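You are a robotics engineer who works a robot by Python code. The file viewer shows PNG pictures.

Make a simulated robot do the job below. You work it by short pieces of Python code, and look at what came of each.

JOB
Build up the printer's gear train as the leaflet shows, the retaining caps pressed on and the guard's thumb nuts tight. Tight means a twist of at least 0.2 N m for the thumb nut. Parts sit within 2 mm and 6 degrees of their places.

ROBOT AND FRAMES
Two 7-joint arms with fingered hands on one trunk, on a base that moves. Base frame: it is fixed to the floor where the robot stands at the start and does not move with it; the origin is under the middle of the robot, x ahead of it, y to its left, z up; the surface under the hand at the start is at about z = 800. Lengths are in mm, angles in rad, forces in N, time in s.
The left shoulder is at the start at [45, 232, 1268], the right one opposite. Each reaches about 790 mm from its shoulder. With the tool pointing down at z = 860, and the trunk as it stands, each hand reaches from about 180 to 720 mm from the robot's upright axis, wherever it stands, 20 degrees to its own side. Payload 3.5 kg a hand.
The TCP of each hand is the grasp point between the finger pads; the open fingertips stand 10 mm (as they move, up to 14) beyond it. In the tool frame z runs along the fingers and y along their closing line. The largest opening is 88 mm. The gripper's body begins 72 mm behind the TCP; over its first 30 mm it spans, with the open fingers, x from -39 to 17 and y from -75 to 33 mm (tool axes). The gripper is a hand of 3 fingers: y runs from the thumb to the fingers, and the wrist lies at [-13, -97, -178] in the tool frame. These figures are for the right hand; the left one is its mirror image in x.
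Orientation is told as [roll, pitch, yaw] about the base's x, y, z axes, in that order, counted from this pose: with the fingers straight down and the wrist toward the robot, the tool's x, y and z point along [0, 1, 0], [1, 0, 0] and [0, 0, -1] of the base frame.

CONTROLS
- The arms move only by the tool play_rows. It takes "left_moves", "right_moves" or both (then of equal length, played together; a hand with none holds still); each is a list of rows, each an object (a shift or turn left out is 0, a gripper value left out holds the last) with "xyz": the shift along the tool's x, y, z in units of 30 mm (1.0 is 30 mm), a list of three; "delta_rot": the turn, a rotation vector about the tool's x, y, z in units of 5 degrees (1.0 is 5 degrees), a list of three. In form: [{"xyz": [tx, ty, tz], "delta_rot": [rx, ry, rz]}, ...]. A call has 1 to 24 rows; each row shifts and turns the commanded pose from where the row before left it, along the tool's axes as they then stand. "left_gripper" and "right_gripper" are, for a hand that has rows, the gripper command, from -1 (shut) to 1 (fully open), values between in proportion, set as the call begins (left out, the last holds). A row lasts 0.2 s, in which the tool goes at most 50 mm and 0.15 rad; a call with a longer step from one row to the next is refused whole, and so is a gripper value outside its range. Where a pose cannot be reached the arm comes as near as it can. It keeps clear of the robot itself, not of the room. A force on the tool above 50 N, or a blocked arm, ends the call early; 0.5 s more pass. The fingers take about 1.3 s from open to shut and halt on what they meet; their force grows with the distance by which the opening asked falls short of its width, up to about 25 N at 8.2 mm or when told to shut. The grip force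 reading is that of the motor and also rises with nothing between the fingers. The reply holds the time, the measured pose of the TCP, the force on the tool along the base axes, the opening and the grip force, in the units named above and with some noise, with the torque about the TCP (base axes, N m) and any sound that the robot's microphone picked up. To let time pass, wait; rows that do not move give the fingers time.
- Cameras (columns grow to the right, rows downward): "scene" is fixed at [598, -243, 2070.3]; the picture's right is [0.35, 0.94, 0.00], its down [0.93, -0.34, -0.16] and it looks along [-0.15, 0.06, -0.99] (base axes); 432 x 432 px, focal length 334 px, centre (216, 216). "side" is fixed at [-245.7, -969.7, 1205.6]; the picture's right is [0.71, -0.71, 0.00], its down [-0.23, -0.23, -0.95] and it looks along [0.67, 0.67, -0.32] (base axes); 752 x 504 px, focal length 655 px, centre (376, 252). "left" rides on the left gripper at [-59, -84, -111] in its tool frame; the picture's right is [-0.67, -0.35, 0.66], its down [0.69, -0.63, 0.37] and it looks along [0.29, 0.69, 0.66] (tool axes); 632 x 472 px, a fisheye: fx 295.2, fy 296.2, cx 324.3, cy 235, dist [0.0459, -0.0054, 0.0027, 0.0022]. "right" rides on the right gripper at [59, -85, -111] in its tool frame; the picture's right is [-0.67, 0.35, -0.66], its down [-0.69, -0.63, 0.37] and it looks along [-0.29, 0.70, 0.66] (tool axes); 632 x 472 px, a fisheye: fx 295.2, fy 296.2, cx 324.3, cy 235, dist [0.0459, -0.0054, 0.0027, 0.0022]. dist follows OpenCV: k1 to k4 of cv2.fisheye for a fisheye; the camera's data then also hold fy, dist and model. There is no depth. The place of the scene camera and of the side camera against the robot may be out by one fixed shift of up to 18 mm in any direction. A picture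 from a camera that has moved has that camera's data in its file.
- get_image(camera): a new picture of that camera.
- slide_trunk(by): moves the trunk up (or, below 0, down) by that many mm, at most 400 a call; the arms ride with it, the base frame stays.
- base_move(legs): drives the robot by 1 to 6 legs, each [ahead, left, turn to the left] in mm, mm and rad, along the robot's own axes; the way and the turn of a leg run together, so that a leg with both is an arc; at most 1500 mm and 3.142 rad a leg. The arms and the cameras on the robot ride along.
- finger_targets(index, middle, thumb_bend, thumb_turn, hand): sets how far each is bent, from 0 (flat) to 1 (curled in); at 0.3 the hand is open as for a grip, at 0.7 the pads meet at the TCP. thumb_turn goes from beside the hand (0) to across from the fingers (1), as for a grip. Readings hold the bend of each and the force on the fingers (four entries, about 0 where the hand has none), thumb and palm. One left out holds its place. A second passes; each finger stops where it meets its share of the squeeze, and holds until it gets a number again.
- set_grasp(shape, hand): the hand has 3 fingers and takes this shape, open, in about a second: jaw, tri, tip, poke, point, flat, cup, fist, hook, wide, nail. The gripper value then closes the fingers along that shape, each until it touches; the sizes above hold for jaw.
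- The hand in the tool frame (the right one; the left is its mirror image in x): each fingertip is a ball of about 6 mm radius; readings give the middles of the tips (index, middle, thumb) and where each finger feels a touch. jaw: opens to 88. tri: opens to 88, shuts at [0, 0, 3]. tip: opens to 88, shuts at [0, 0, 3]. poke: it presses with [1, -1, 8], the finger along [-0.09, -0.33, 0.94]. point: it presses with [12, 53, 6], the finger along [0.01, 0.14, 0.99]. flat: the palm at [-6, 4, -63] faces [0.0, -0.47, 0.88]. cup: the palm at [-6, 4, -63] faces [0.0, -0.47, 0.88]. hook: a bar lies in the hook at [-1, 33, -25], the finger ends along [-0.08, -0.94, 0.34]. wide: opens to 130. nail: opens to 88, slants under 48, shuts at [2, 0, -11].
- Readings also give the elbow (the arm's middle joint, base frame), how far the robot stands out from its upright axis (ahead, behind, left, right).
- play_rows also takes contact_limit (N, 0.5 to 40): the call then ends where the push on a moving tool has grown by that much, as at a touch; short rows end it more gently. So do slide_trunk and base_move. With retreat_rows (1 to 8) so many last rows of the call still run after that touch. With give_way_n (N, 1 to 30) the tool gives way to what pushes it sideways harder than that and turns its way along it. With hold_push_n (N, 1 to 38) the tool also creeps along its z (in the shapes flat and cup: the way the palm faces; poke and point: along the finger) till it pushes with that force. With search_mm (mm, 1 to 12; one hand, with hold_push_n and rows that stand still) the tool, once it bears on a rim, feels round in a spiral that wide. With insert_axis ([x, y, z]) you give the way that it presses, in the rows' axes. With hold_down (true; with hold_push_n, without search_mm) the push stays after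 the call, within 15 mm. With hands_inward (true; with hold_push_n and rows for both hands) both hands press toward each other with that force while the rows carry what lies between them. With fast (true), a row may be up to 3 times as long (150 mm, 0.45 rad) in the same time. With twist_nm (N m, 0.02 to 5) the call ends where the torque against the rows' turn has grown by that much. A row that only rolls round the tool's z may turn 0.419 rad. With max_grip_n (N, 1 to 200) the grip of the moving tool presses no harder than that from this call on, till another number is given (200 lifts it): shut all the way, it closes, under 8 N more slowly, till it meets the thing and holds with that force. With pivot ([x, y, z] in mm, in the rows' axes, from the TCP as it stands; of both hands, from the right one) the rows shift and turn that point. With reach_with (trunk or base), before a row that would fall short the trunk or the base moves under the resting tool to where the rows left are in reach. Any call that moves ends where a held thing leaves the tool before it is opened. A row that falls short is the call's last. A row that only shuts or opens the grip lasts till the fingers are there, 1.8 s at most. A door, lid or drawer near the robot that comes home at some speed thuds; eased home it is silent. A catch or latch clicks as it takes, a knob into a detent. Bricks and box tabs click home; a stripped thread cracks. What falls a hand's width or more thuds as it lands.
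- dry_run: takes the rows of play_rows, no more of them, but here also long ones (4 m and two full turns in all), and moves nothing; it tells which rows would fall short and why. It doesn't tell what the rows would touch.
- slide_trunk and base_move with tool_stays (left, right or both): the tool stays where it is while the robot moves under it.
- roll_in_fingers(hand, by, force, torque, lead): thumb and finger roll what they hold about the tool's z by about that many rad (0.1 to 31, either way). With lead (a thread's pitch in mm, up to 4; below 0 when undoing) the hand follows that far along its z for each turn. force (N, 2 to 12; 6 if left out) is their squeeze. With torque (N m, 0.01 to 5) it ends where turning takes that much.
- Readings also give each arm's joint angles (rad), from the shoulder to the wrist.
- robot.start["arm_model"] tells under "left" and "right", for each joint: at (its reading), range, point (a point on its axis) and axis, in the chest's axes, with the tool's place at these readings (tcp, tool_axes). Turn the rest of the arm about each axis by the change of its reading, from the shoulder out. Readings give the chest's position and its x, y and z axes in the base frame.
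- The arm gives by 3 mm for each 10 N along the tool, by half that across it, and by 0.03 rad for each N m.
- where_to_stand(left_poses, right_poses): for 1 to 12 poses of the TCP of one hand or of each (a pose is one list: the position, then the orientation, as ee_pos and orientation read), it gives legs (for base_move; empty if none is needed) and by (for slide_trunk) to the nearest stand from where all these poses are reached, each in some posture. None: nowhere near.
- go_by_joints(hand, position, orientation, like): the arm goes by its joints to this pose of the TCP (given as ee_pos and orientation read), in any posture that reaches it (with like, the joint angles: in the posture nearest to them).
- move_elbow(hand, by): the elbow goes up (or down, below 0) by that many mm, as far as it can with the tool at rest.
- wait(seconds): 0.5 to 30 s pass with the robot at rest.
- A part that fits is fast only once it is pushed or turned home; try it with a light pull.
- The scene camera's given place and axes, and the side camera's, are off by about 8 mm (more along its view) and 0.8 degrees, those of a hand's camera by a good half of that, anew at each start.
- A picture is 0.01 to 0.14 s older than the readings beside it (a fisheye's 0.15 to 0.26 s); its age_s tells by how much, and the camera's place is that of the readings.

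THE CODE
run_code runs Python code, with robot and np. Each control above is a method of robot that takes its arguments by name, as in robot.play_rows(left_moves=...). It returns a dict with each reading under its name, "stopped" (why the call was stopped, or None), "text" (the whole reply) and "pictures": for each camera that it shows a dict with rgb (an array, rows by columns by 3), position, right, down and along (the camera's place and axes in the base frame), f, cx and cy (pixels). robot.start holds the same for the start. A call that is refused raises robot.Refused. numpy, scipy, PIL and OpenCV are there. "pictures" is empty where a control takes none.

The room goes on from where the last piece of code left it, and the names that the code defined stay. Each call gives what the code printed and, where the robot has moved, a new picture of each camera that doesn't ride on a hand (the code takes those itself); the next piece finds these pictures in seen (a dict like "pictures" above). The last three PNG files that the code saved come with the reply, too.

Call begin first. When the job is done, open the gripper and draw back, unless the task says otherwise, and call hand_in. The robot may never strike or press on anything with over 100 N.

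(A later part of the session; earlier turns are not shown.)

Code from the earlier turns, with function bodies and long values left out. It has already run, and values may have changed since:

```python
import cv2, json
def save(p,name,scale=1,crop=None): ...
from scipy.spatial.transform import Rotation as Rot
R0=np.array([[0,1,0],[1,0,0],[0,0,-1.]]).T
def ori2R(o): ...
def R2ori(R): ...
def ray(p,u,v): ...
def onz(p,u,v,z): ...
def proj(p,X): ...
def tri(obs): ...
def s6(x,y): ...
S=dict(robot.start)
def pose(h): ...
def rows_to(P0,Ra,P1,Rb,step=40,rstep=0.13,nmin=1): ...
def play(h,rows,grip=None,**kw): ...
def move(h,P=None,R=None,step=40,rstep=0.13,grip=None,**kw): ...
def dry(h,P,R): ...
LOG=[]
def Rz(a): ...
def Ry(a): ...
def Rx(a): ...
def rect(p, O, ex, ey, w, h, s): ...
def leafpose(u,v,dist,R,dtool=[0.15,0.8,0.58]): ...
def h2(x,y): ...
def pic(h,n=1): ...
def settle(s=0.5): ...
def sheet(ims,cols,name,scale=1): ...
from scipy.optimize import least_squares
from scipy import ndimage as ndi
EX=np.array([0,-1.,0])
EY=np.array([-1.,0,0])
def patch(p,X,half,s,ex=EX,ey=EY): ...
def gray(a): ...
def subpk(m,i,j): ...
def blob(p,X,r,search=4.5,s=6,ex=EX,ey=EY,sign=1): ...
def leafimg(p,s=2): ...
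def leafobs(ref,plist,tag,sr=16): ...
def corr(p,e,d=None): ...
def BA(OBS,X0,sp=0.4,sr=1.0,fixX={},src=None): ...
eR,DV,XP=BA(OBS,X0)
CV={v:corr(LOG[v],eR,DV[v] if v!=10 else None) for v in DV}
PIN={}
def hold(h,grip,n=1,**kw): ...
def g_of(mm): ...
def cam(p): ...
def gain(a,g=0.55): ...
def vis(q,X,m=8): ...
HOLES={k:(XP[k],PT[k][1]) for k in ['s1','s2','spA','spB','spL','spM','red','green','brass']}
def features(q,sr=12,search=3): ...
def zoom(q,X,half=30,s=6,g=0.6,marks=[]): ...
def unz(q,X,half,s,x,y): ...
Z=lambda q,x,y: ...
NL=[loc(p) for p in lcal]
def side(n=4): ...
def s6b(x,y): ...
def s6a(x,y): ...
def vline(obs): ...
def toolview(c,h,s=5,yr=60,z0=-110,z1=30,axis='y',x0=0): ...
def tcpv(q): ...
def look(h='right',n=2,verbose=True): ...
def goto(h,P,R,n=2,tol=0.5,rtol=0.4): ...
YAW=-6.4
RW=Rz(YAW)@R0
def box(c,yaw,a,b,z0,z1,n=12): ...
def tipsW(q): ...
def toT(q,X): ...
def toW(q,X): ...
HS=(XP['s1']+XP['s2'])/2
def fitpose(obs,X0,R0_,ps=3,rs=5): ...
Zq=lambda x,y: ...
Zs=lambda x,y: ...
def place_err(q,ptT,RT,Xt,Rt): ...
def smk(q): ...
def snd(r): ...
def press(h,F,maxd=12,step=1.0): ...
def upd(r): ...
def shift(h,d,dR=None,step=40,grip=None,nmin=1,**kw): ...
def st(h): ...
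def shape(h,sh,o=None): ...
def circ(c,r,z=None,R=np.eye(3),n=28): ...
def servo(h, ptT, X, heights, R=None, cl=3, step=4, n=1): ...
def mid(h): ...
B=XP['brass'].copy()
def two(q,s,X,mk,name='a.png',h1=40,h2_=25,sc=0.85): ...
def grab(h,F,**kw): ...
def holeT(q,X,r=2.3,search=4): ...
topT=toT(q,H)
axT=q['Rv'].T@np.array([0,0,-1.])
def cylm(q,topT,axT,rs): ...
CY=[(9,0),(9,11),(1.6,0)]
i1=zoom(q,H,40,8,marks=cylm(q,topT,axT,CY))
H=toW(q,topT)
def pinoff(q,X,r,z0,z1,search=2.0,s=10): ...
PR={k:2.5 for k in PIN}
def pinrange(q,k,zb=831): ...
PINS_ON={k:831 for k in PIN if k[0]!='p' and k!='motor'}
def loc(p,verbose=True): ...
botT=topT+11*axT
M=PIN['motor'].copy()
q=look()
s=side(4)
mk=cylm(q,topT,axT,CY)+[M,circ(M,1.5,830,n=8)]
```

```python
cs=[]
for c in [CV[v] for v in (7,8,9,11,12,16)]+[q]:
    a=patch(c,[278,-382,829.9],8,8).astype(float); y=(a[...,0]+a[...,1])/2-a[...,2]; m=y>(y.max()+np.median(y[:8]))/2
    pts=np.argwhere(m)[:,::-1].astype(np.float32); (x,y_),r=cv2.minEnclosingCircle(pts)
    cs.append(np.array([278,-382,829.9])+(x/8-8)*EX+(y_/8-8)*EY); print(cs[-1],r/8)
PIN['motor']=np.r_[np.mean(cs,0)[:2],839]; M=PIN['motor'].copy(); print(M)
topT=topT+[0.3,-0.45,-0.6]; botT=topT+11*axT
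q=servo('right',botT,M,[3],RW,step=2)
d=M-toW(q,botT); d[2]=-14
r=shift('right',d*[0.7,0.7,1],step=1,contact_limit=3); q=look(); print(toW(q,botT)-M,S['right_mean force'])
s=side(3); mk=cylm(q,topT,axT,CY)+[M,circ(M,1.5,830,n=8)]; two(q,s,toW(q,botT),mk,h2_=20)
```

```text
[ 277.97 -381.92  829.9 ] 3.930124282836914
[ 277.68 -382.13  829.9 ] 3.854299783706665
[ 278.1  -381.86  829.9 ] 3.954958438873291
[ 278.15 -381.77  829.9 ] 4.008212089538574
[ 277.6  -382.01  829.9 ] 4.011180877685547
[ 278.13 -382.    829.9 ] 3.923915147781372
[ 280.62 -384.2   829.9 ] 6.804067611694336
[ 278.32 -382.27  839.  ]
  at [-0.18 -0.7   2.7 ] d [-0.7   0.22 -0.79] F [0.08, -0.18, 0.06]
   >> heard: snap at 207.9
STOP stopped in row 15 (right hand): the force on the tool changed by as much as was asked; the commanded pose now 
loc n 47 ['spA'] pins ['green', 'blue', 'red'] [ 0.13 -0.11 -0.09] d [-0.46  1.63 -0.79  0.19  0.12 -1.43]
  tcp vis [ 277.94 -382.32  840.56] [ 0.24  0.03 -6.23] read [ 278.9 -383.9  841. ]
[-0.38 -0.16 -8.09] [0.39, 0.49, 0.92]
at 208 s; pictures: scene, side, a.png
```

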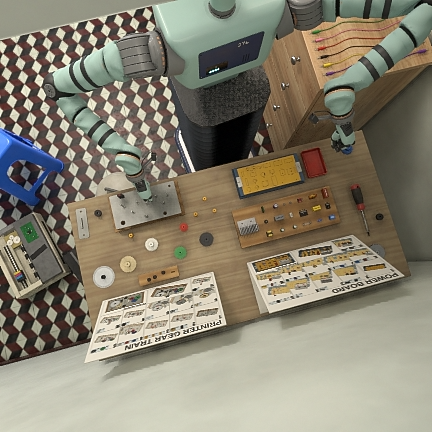

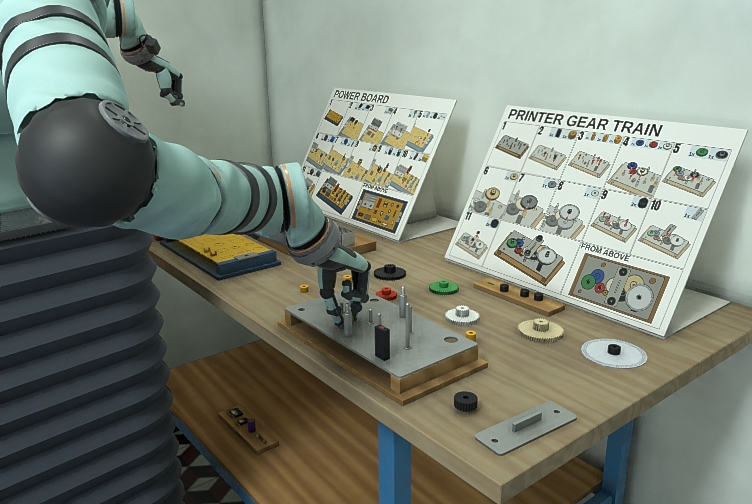

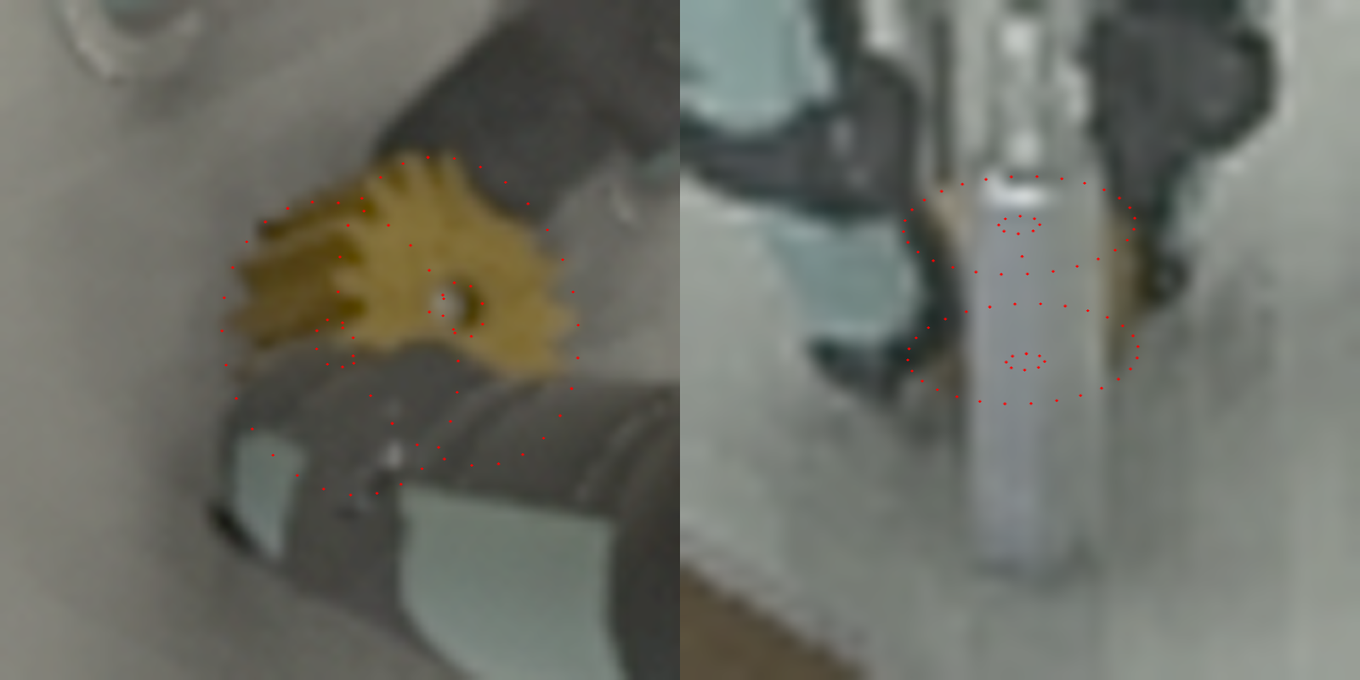

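```python
PIN['motor']=np.array([277.94,-381.95,839])
hold('right',g_of(24),3); settle(); st('right')
shift('right',[0,0,30],step=8,contact_limit=4); q=look(verbose=False); shift('right',[0,0,60])
save(zoom(q,PIN['motor'],40,8,marks=[circ(PIN['motor'],9,841.3),circ(PIN['motor'],9,830.3)]),'a.png',0.8)
def handcaps(sh,o):
    t=o/2+6; C=[]
    def ch(pts,rs):
        for i in range(len(pts)-1):
            for a in np.linspace(0,1,6): C.append(np.r_[np.array(pts[i])*(1-a)+np.array(pts[i+1])*a,rs[i]*(1-a)+rs[i+1]*a])
    ch([(0,-t,2.8),(0,-t-7.3,-14),(0,-(0.45*t+23),-44),(-5,-25,-72)],[6.5,7.5,9.5,15])
    xi=0.5 if sh=='tip' else 6.5
    ch([(xi,t,3.2),(xi+1,t+5.5,-9),(xi+3,0.75*t+16,-26),(8,26,-62)],[6.5,7,7.5,8])
    if sh=='tip': ch([(-7.5,-3,-40),(-9,2,-25),(-12,27,-25),(-12,27,-65)],[6.5,6.5,7,8])
    else: ch([(-7.5,t,3.4),(-8.5,t+13,-4),(-11,0.8*t+27,-27),(-12,27,-65)],[6.5,6.5,7,8])
    ch([(0,-25,-80),(0,25,-68)],[12,10])
    return np.array(C)
OBST={k:(X[0],X[1],X[2]+0.5,PR[k]) for k,X in PIN.items()}
for k in('postN','postF'): OBST[k]=(*PIN[k][:2],873.8,2.7); OBST[k+'h']=(*PIN[k][:2],860,5.8)
OBST['brassG']=(*PIN['motor'][:2],841.5,9)
for i,X in enumerate([HS+Rz(YAW)@[0,a,0] for a in(-5,0,5)]): OBST[f'sens{i}']=(X[0],X[1],868,5.5)
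def clear(P,yaw,sh,o,skip=()):
    C=handcaps(sh,o); W=np.array(P)+C[:,:3]@(Rz(yaw)@R0).T; best=(99,None)
    for k,(x,y,zt,r) in OBST.items():
        if k in skip: continue
        a=np.maximum(np.hypot(W[:,0]-x,W[:,1]-y)-r,0); b=np.maximum(W[:,2]-zt,0); c=(np.hypot(a,b)-C[:,3]).min()
        if c<best[0]: best=(round(c,1),k)
    return best
def cleartab(P,o,skip=(),yaws=range(-75,61,15)):
    for sh in('tri','tip'): print(' ',sh,' '.join(f'{y}:{clear(P,y,sh,o,skip)[0]}({clear(P,y,sh,o,skip)[1]})' for y in yaws))
for k,z in [('green',840),('black',840),('beige',845),('grey',854)]:
    print(k); cleartab([*PIN[k][:2],z],20)
```

```text
right pos [278.8, -383.8, 840.5] F [0.2, 0.8, 0.4] M [-0.02, -0.04, 0.01] open 23.8 gf 0.1
green
  tri -75:0.2(blue) -60:-0.5(blue) -45:-0.8(blue) -30:-6.6(blue) -15:-0.7(blue) 0:6.2(blue) 15:7.0(green) 30:7.0(green) 45:7.0(green) 60:7.0(green)
  tip -75:1.4(green) -60:1.1(blue) -45:0.6(blue) -30:1.4(green) -15:1.4(green) 0:1.4(green) 15:1.4(green) 30:1.4(green) 45:1.4(green) 60:1.4(green)
black
  tri -75:2.0(grey) -60:-0.5(beige) -45:1.0(postN) -30:-6.8(beige) -15:-1.8(beige) 0:7.0(black) 15:7.0(black) 30:4.5(white) 45:2.6(white) 60:2.9(white)
  tip -75:3.1(black) -60:2.6(beige) -45:1.0(postN) -30:1.9(postN) -15:0.2(beige) 0:3.1(black) 15:3.1(black) 30:3.1(black) 45:3.1(black) 60:3.1(black)
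beige
  tri -75:7.0(beige) -60:7.0(beige) -45:5.9(black) -30:7.0(beige) -15:7.0(beige) 0:7.0(beige) 15:6.3(grey) 30:1.0(grey) 45:0.6(grey) 60:2.3(postF)
  tip -75:0.9(beige) -60:0.9(beige) -45:0.9(beige) -30:0.9(beige) -15:0.9(beige) 0:0.9(beige) 15:0.9(beige) 30:0.9(beige) 45:0.6(grey) 60:0.9(beige)
grey
  tri -75:7.0(grey) -60:7.0(grey) -45:7.0(grey) -30:5.6(sens2) -15:3.7(sens2) 0:3.5(sens0) 15:5.4(sens0) 30:7.0(grey) 45:0.6(beige) 60:-0.9(beige)
  tip -75:-0.8(grey) -60:-0.8(grey) -45:-0.8(grey) -30:-0.8(grey) -15:-0.8(grey) 0:-0.8(grey) 15:-0.8(grey) 30:-0.8(grey) 45:-0.8(grey) 60:-0.8(grey)
at 214 s; pictures: scene, side, a.png
```

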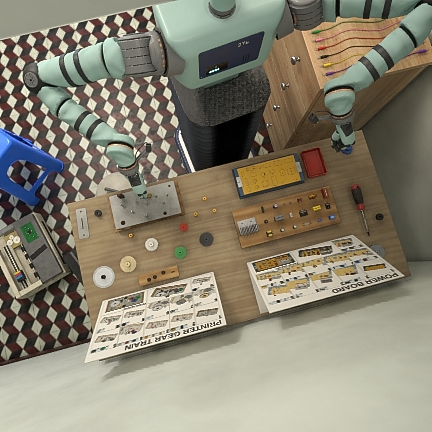

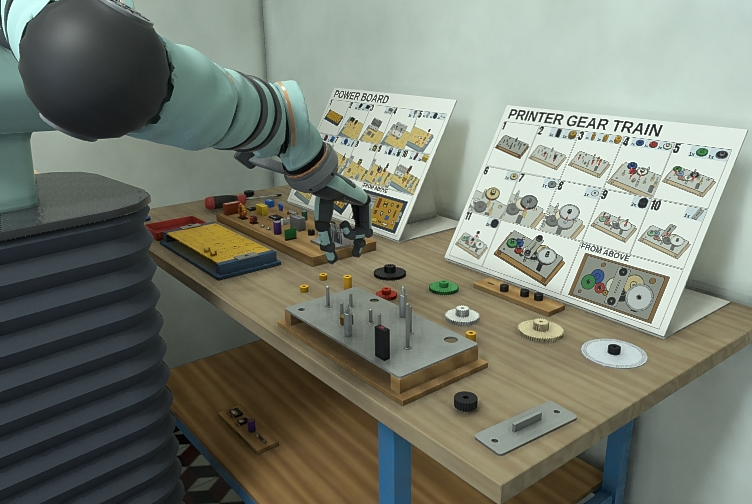

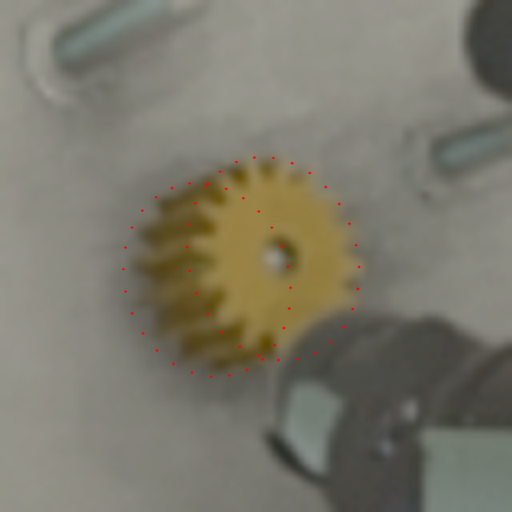

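```python
def approach(h,X,zc,yaw,off=(-0.3,0.8),zh=930,hs=[22,7,0]):
    R=Rz(yaw)@R0; P,_=pose(h)
    if P[2]<zh-5: move(h,[P[0],P[1],zh])
    r=move(h,[X[0],X[1],zh],R); assert not r['stopped']
    if np.linalg.norm(pose(h)[0]-[X[0],X[1],zh])>12: print('far!',pose(h)[0]); raise RuntimeError
    r=move(h,[X[0],X[1],zc+45],R,step=25); assert not r['stopped']
    t=np.array(S[h+'_fingertips']); zt=t[[0,2] if S[h+'_shape']=='tip' else [0,1,2],2].mean()
    return servo(h,np.array([off[0],off[1],zt]),[X[0],X[1],zc],hs,R)
shape('right','tri',26)
A=XP['spA'].copy(); HOLES.pop('spA')
q=approach('right',A,807.0,10); print(S['right_fingertips'])
s=side(2); mk=[circ(A,7),circ(A,7,800),circ(A,2.65,n=8),tipsW(q)]; two(q,s,A,mk)
```

```text
at [ 2.18 -1.12 22.26] d [ 0.06  0.58 -0.28] F [-0.18, 0.4, 0.13]
  at [-0.99 -0.3   6.56] d [ 0.25  0.99 -0.19] F [-0.4, 0.14, -0.09]
  at [0.4  0.64 0.42] d [ 0.15  0.46 -0.36] F [0.0, 0.15, 0.14]
[[7.0, 18.4, 2.3], [-6.2, 18.9, 4.2], [0.3, -19.4, 3.6]]
at 226 s; pictures: scene, side, a.png
```

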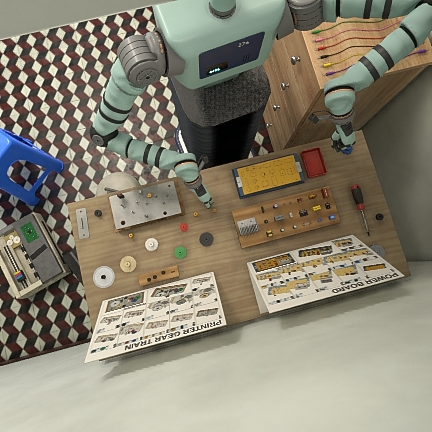

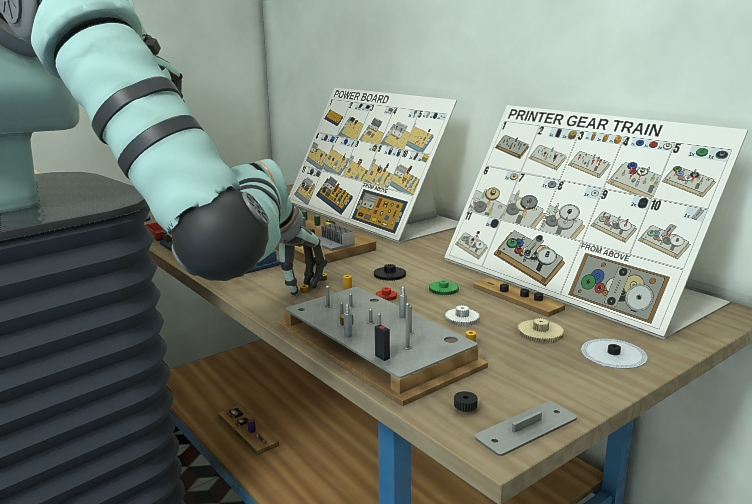

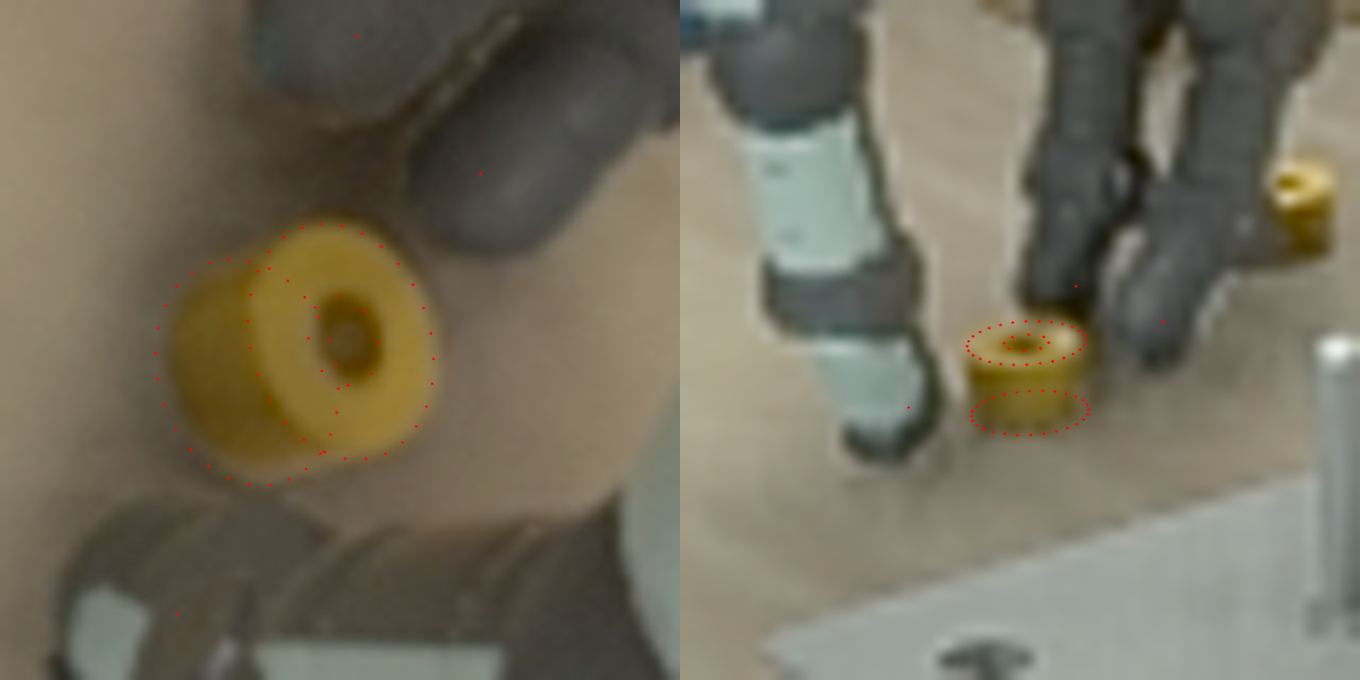

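```python
print(S['right_elbow'])
def pickup(h,X,F,CY,r=2.6,zh=915,name='a.png'):
    global topT,axT
    grab(h,F); q=look(h,2,False); H=holeT(q,X,r); topT=toT(q,H); axT=q['Rv'].T@np.array([0,0,-1.]); print('topT',topT)
    i1=zoom(q,H,40,7,marks=cylm(q,topT,axT,CY))
    shift(h,[0,0,24],step=6); shift(h,[0,0,zh-pose(h)[0][2]]); q=look(h,2,False); s=side(3); H=toW(q,topT); print('drift',holeT(q,H,r)-H, S[h+'_opening'])
    sheet([i1,zoom(q,H,40,7,marks=cylm(q,topT,axT,CY)),zoom(s,H,20,14,marks=cylm(q,topT,axT,CY))],3,name,0.9)
    return q,s
CY=[(7,0),(7,8.5),(2.65,0)]
q,s=pickup('right',A,8,CY)
```

```text
[70.4, -433.0, 1016.1]
grip 4.9 [[7.3, 5.4, 3.9], [-6.9, 9.0, 4.0], [0.5, -10.1, 1.8]] [1.6, 5.0, 0.0, 0.0, 5.9, 0.1] [[3.1, 4.5, 3.9], [-5.8, 5.3, 3.7], [0.3, -6.5, 3.5]] [-0.2, 0.03, -0.09]
  hole (array([ 357.85, -194.17,  808.96]), np.float32(4.9))
topT [-3.09 -0.76  1.83]
  hole None
Traceback (most recent call last):
  File "code43", line 11, in <module>
    q,s=pickup('right',A,8,CY)
        ~~~~~~^^^^^^^^^^^^^^^^
  File "code43", line 7, in pickup
    shift(h,[0,0,24],step=6); shift(h,[0,0,zh-pose(h)[0][2]]); q=look(h,2,False); s=side(3); H=toW(q,topT); print('drift',holeT(q,H,r)-H, S[h+'_opening'])
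                                                                                                                          ~~~~~^^^^^^^
  File "code38", line 6, in holeT
    return b[2]
           ~^^^
TypeError: 'NoneType' object is not subscriptable
at 231 s; pictures: scene, side
```

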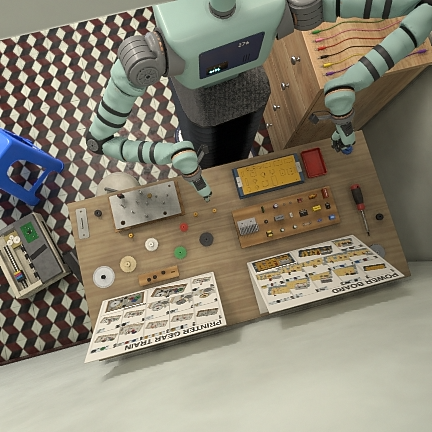

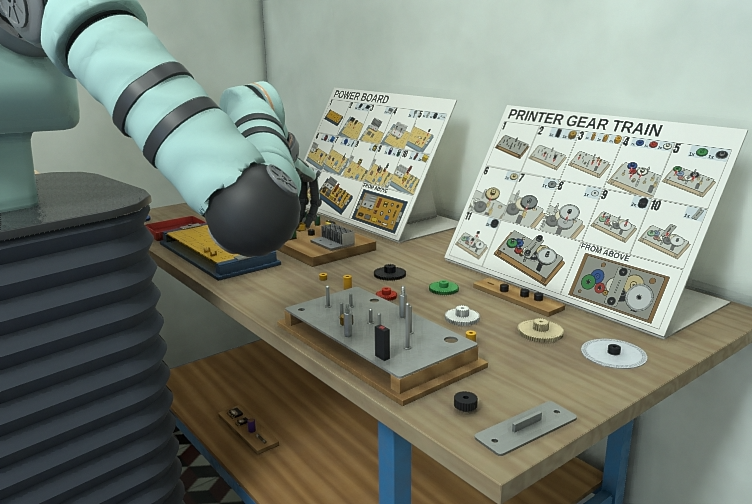

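```python
q=look(); print(S['right_fingertips'],S['right_finger forces'],S['right_touch'])
qq=LOG[-4] if False else None
prev=[p for p in LOG if p.get('h')=='right'][-3]; qp=loc(prev,False); qp['Pv'],qp['Rv']=tcpv(qp)
sheet([zoom(qp,qp['Pv'],40,9,marks=[tipsW(qp)]),zoom(q,q['Pv'],40,9,marks=[tipsW(q)]+cylm(q,topT,axT,CY))],2,'a.png')
```

```text
loc n 3 ['spB'] pins [] [] d [ 1.2   0.95  0.03  0.34 -0.06  1.83]
  tcp vis [ 358.48 -189.84  915.68] [ 0.17 -0.16  9.92] read [ 357.1 -190.9  914.9]
[[8.8, 4.9, 3.2], [-8.2, 10.4, 3.6], [0.1, -9.7, 2.1]] [0.4, 5.9, 0.1, 0.1, 6.2, 0.0] [None, [-6.2, 6.0, 4.3], [-2.3, -5.2, 2.7]]
at 232 s; pictures: scene, side, a.png
```

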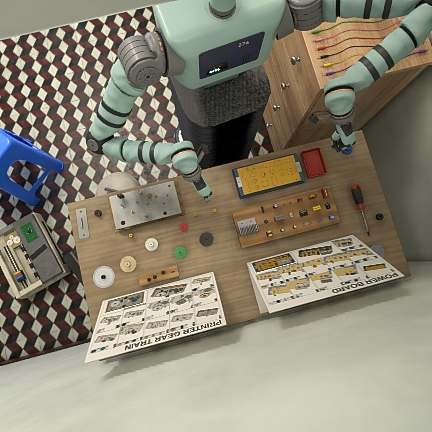

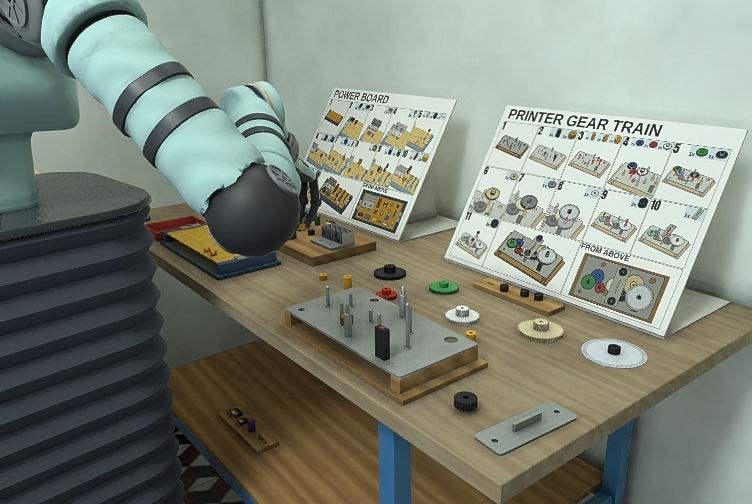

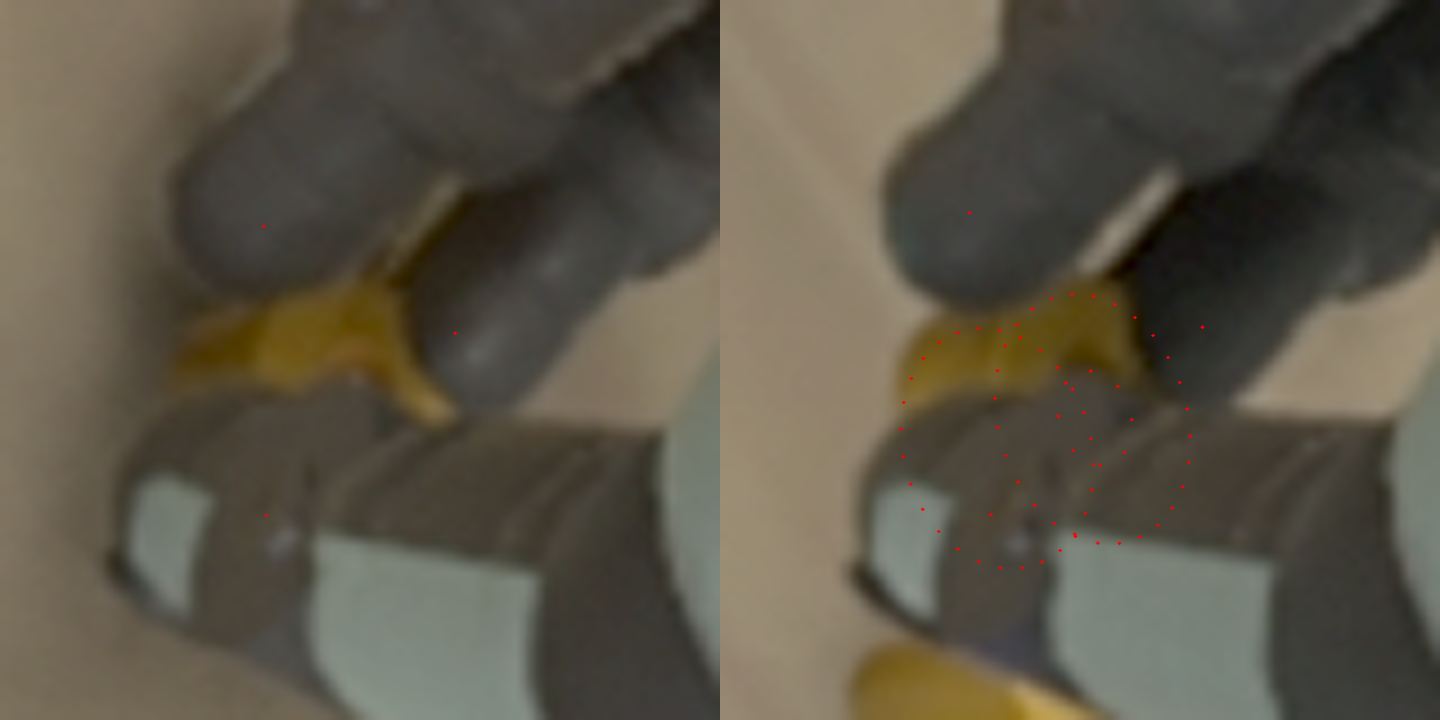

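```python
shift('right',[0,0,-85],step=25); r=shift('right',[0,0,-24],step=1.5,contact_limit=2); settle(); st('right'); print(S['right_mean force'],S['right_fingertips'],S['right_finger forces'])
hold('right',g_of(24),3); settle()
shift('right',[0,0,30],step=8); q=look()
save(zoom(q,A,40,9,marks=[circ(A,7),circ(A,7,800.4)]),'a.png',0.8)
```

```text
STOP stopped in row 16 (right hand): the force on the tool changed by as much as was asked; the commanded pose now 
right pos [357.6, -191.8, 810.7] F [-0.2, -0.1, 0.9] M [-0.02, -0.04, -0.01] open 4.5 gf 5.3
[0.14, 0.21, 1.68] [[6.1, 4.1, 2.0], [-7.8, 9.1, 4.6], [1.0, -10.1, 3.6]] [1.4, 5.6, 0.0, 0.1, 6.0, 0.0]
loc n 7 [] pins [] [] d [ 0.33  0.77 -0.24  0.24  0.48  1.88]
  tcp vis [ 356.64 -191.04  839.64] [ 0.18 -0.09 10.  ] read [ 356.3 -191.8  840.2]
at 242 s; pictures: scene, side, a.png
```

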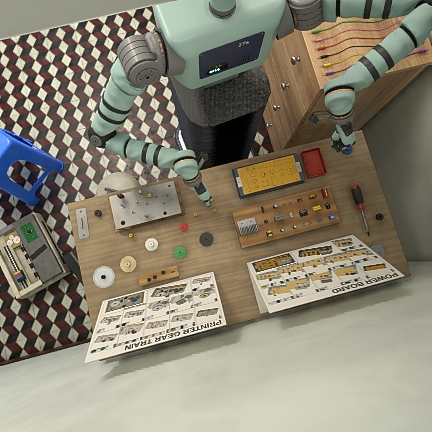

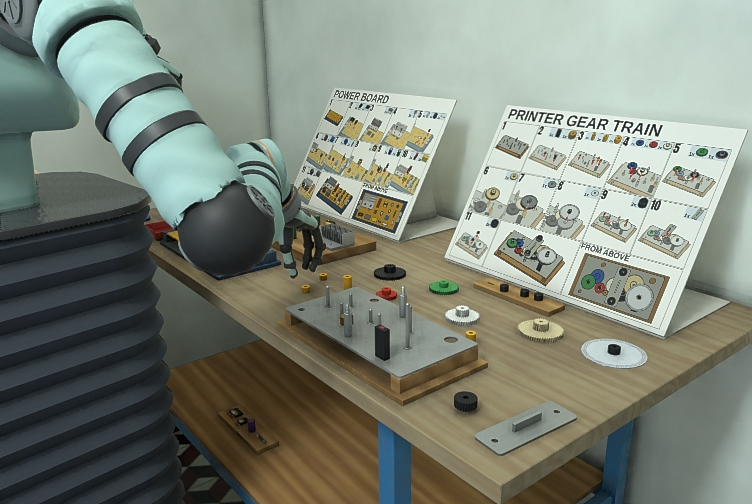

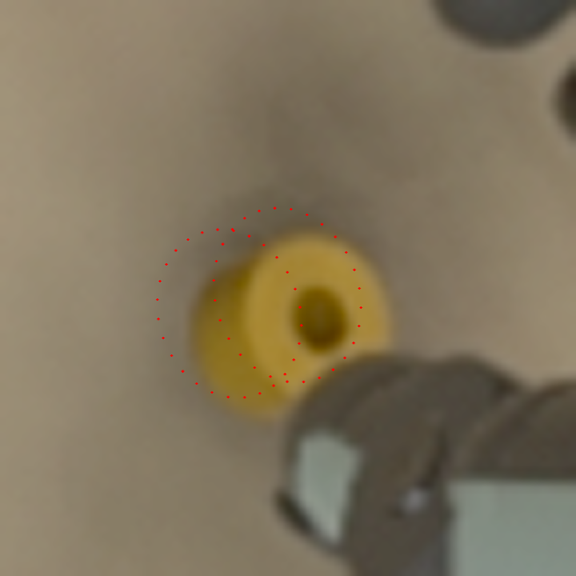

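```python
def holeT(q,X,r=2.3,search=4):
    b=blob(q,X,r,search=search); print('  hole',None if b is None else (b[2],round(float(b[1]),1)))
    return np.array(X,float) if b is None else b[2]
A=holeT(q,A+[0,-3,0],2.6)
shift('right',[0,0,50]); shape('right','tip',26)
q=approach('right',A,807.0,-20,off=(0.3,0),zh=880); print(S['right_fingertips'])
A=holeT(q,A,2.6); print(toT(q,A))
q,s=pickup('right',A,7,CY)
```

```text
hole (array([ 359.  , -195.07,  808.96]), 33.9)
  at [ 1.23 -1.07 21.39] d [-1.24  0.48 -0.38] F [0.0, 0.09, -0.83]
  at [ 0.25 -0.36  8.27] d [-0.75  0.86 -0.28] F [-0.27, 0.19, -0.51]
  at [-0.74  0.32  0.54] d [-0.22  0.48 -0.9 ] F [0.38, 0.46, 1.59]
[[0.1, 18.9, 2.7], [-7.6, -2.8, -39.5], [0.1, -19.2, 2.2]]
  hole (array([ 359.21, -194.85,  808.96]), 32.9)
[0.54 0.92 1.03]
grip 8.7 [[1.4, 8.6, 4.2], [-7.4, -3.2, -46.1], [0.9, -12.1, 1.8]] [9.1, 0.0, 0.0, 0.0, 6.7, 0.1] [[0.7, 6.6, 4.7], None, [0.7, -7.5, 2.3]] [0.34, -0.03, 2.62]
  hole (array([ 356.76, -194.45,  808.96]), 13.0)
topT [ 0.23 -1.45  1.38]
  hole (array([ 357.22, -195.06,  912.39]), 15.5)
drift [-0.1  -0.31  0.  ] 8.2
at 259 s; pictures: scene, side, a.png
```

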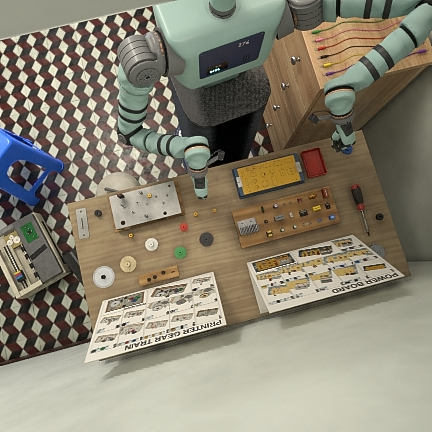

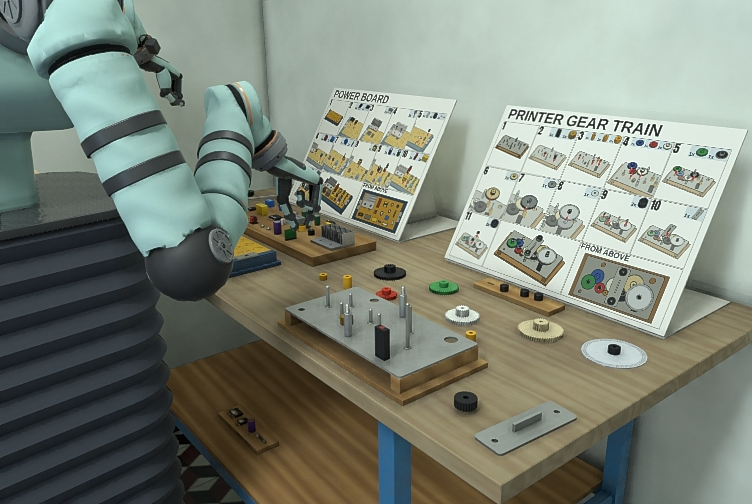

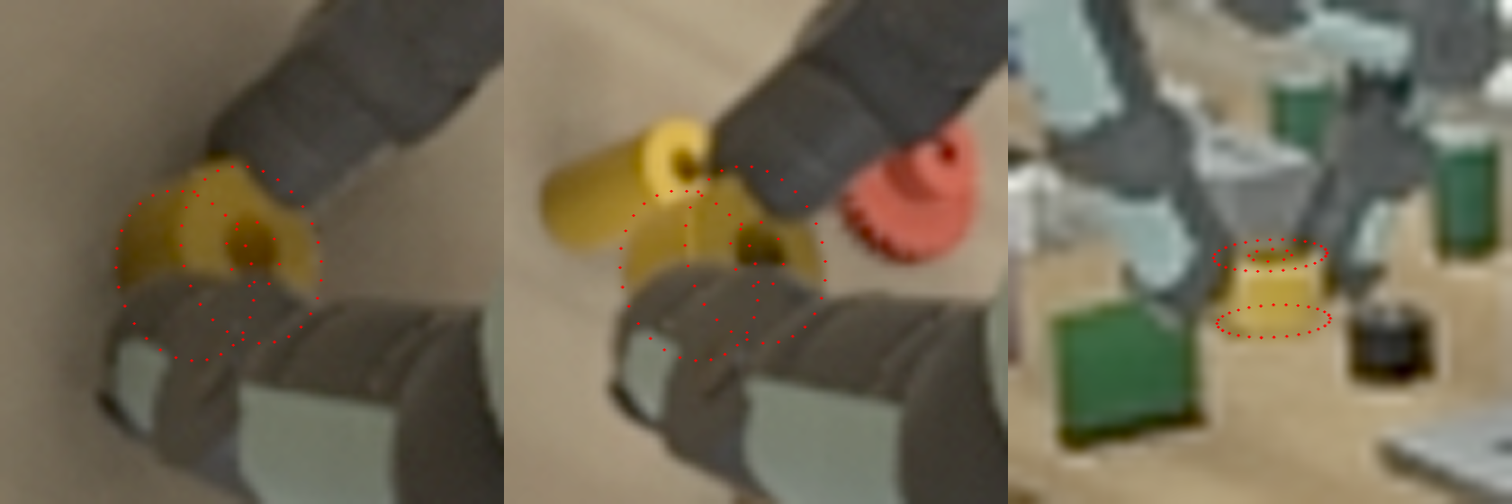

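```python
def over(h,k,H,yaw,hs=[18,8,3],zh=925,name='a.png',h1=40,h2_=20):
    global botT
    botT=topT+H*axT; X=PIN[k] if isinstance(k,str) else k; R=Rz(yaw)@R0
    tg=X-R@botT; P,_=pose(h)
    if P[2]<zh-5: move(h,[P[0],P[1],zh])
    r=move(h,[tg[0],tg[1],zh],R); assert not r['stopped']
    if tg[2]+hs[0]+15<zh-10: move(h,tg+[0,0,hs[0]+15],R,step=20)
    q=servo(h,botT,X,hs,R); s=side(4); print('elbow',S[h+'_elbow'])
    two(q,s,toW(q,botT),cylm(q,topT,axT,CY)+[X],name,h1,h2_)
    return q,s
PINS_ON.pop('green')
q,s=over('right','green',8.5,-20)
```

```text
at [-0.82 -0.18 17.54] d [-1.16  0.29 -0.68] F [0.17, 0.3, -0.5]
  at [-1.39  0.85  6.65] d [ 0.04  1.32 -0.28] F [-0.12, -0.2, 0.21]
  at [0.36 0.89 3.16] d [-0.43 -0.08 -0.92] F [-0.17, -0.26, 0.28]
elbow [-40.2, -448.9, 1030.7]
at 268 s; pictures: scene, side, a.png
```

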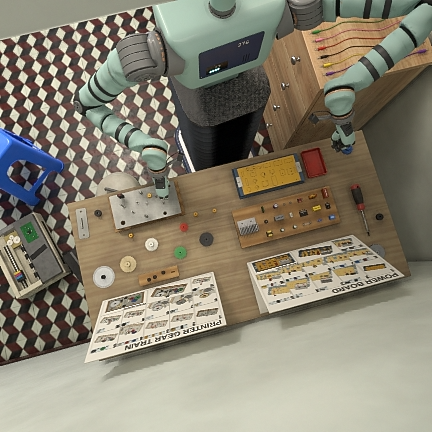

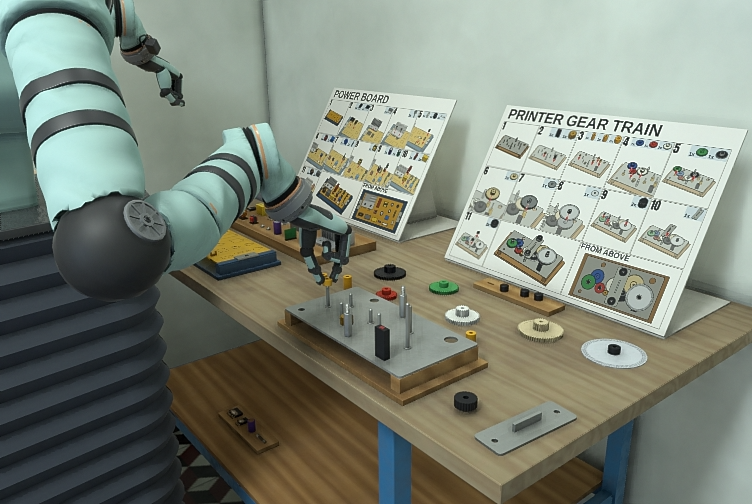

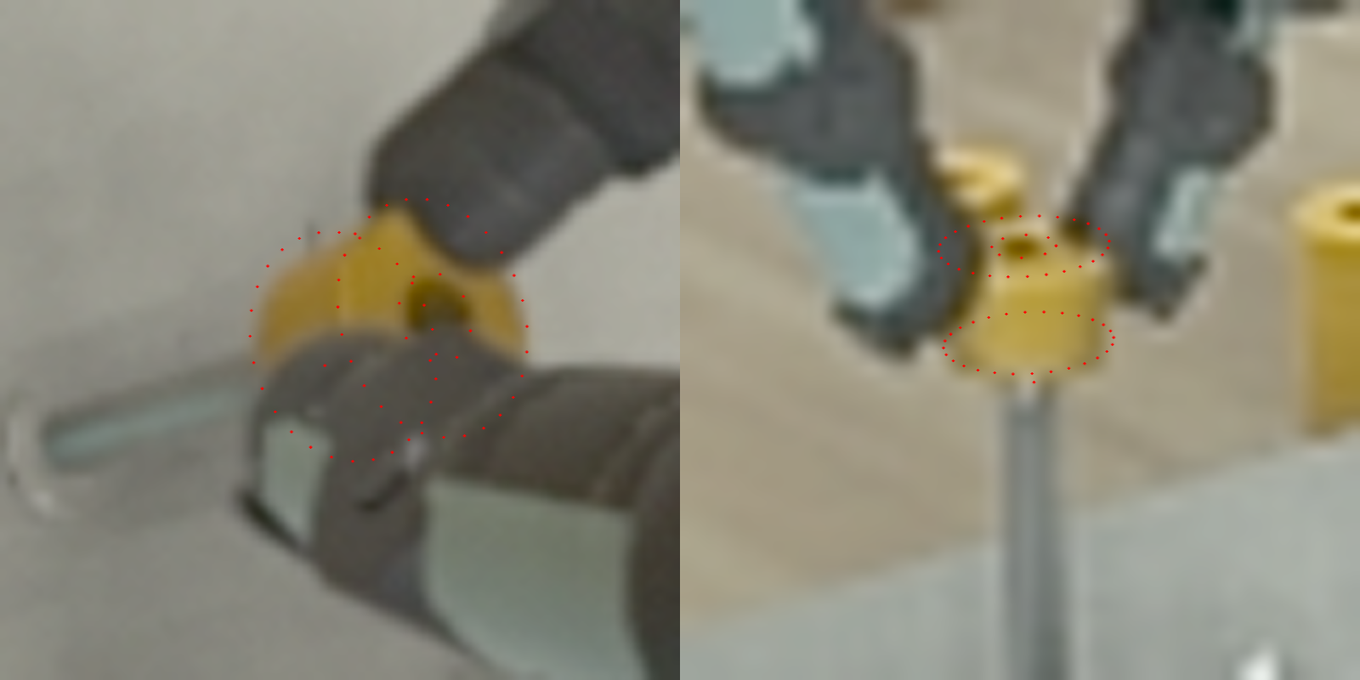

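```python
def slide(h,q,X,zs,gainxy=0.6,cl=2.5,step=1.5):
    # lower botT along the vertical through X to the heights zs
    for z in zs:
        b=toW(q,botT); d=np.array([X[0],X[1],z])-b; d[:2]*=gainxy
        r=shift(h,d,step=step,contact_limit=cl); q=look(h,1,False); b=toW(q,botT)
        print('  bottom',b[:2]-X[:2],round(b[2],1),'F',S[h+'_mean force'],'open',S[h+'_opening'])
        if r['stopped']: q['hit']=True; break
    return q
X=PIN['green']; q=slide('right',q,X,[856,845,833,828.5])
s=side(3); two(q,s,toW(q,botT),cylm(q,topT,axT,CY)+[X],h2_=20)
```

```text
bottom [ 0.74 -0.44] 857.8 F [-1.55, 1.24, 0.9] open 7.5
  bottom [0.15 0.08] 844.0 F [0.02, 0.01, -0.03] open 8.5
STOP stopped in row 6 (right hand): the force on the tool changed by as much as was asked; the commanded pose now l
  bottom [0.06 0.16] 838.3 F [-0.59, 0.07, 0.1] open 8.2
at 274 s; pictures: scene, side, a.png
```

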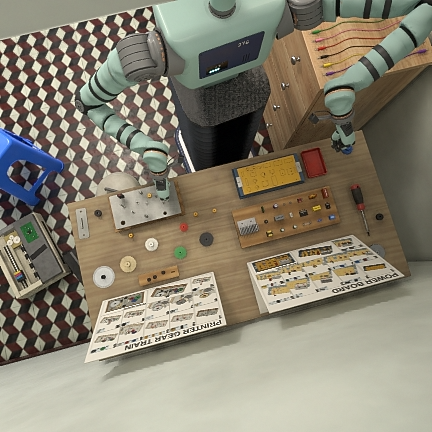

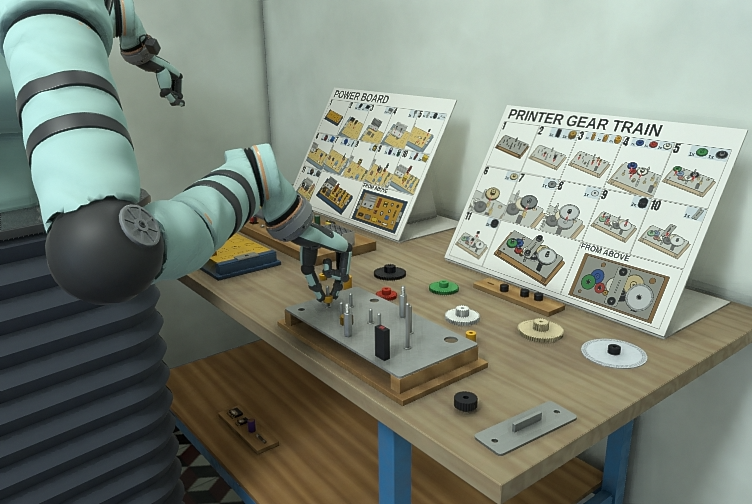

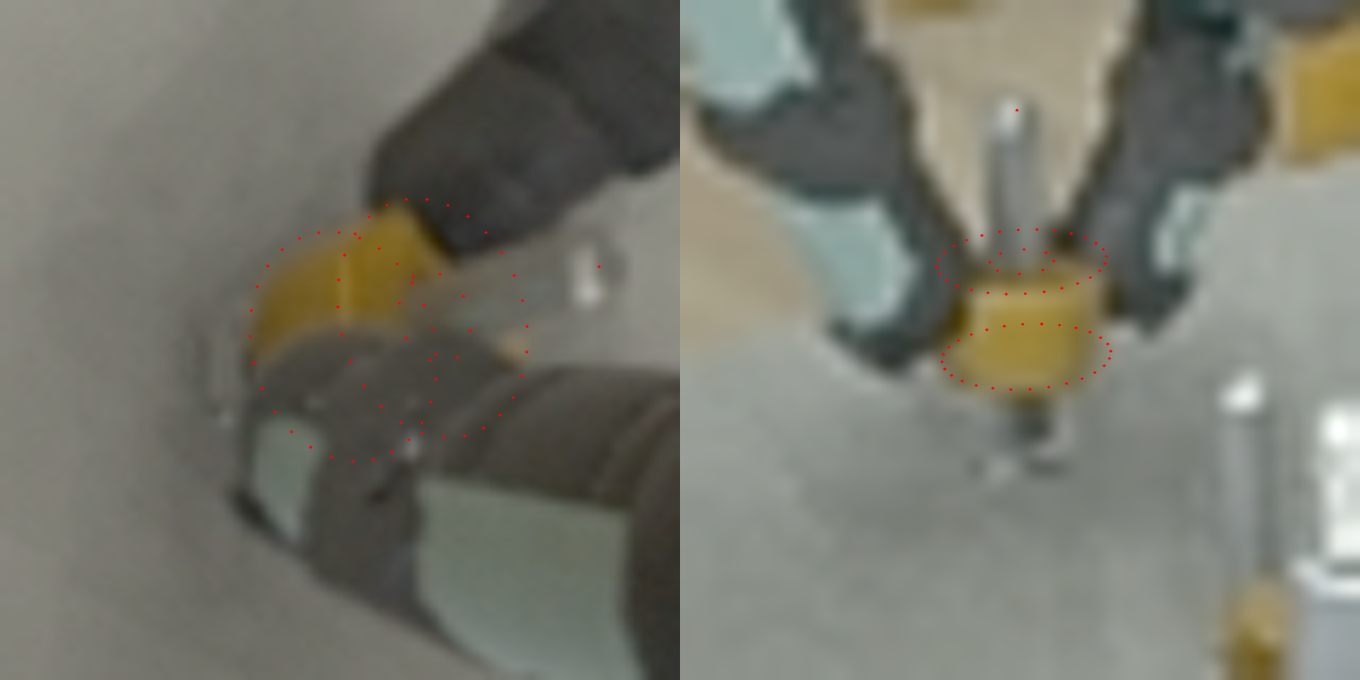

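```python
q=slide('right',q,X,[832.5,828],cl=4,step=1)
def release(h,o,up=35,fin=925):
    hold(h,g_of(o),3); settle(); print('released',S[h+'_opening'],S[h+'_mean force'])
    r=shift(h,[0,0,up],step=7,contact_limit=4)
    q=look(h,2,False)
    if not r['stopped'] and fin: shift(h,[0,0,max(5,fin-pose(h)[0][2])])
    return q
if toW(q,botT)[2]<832.5:
    q=release('right',22); s=side(3)
    two(q,s,[X[0],X[1],838],[circ(X,7,830.5),circ(X,7,839)],h2_=20)
```

```text
bottom [0.18 0.43] 833.1 F [-2.68, 0.44, 0.6] open 7.5
STOP stopped in row 6 (right hand): the force on the tool changed by as much as was asked; the commanded pose now l
  bottom [ 0.02 -0.12] 830.9 F [-1.79, 1.53, 2.1] open 7.4
released 23.4 [0.36, 0.36, 0.27]
at 284 s; pictures: scene, side, a.png
```

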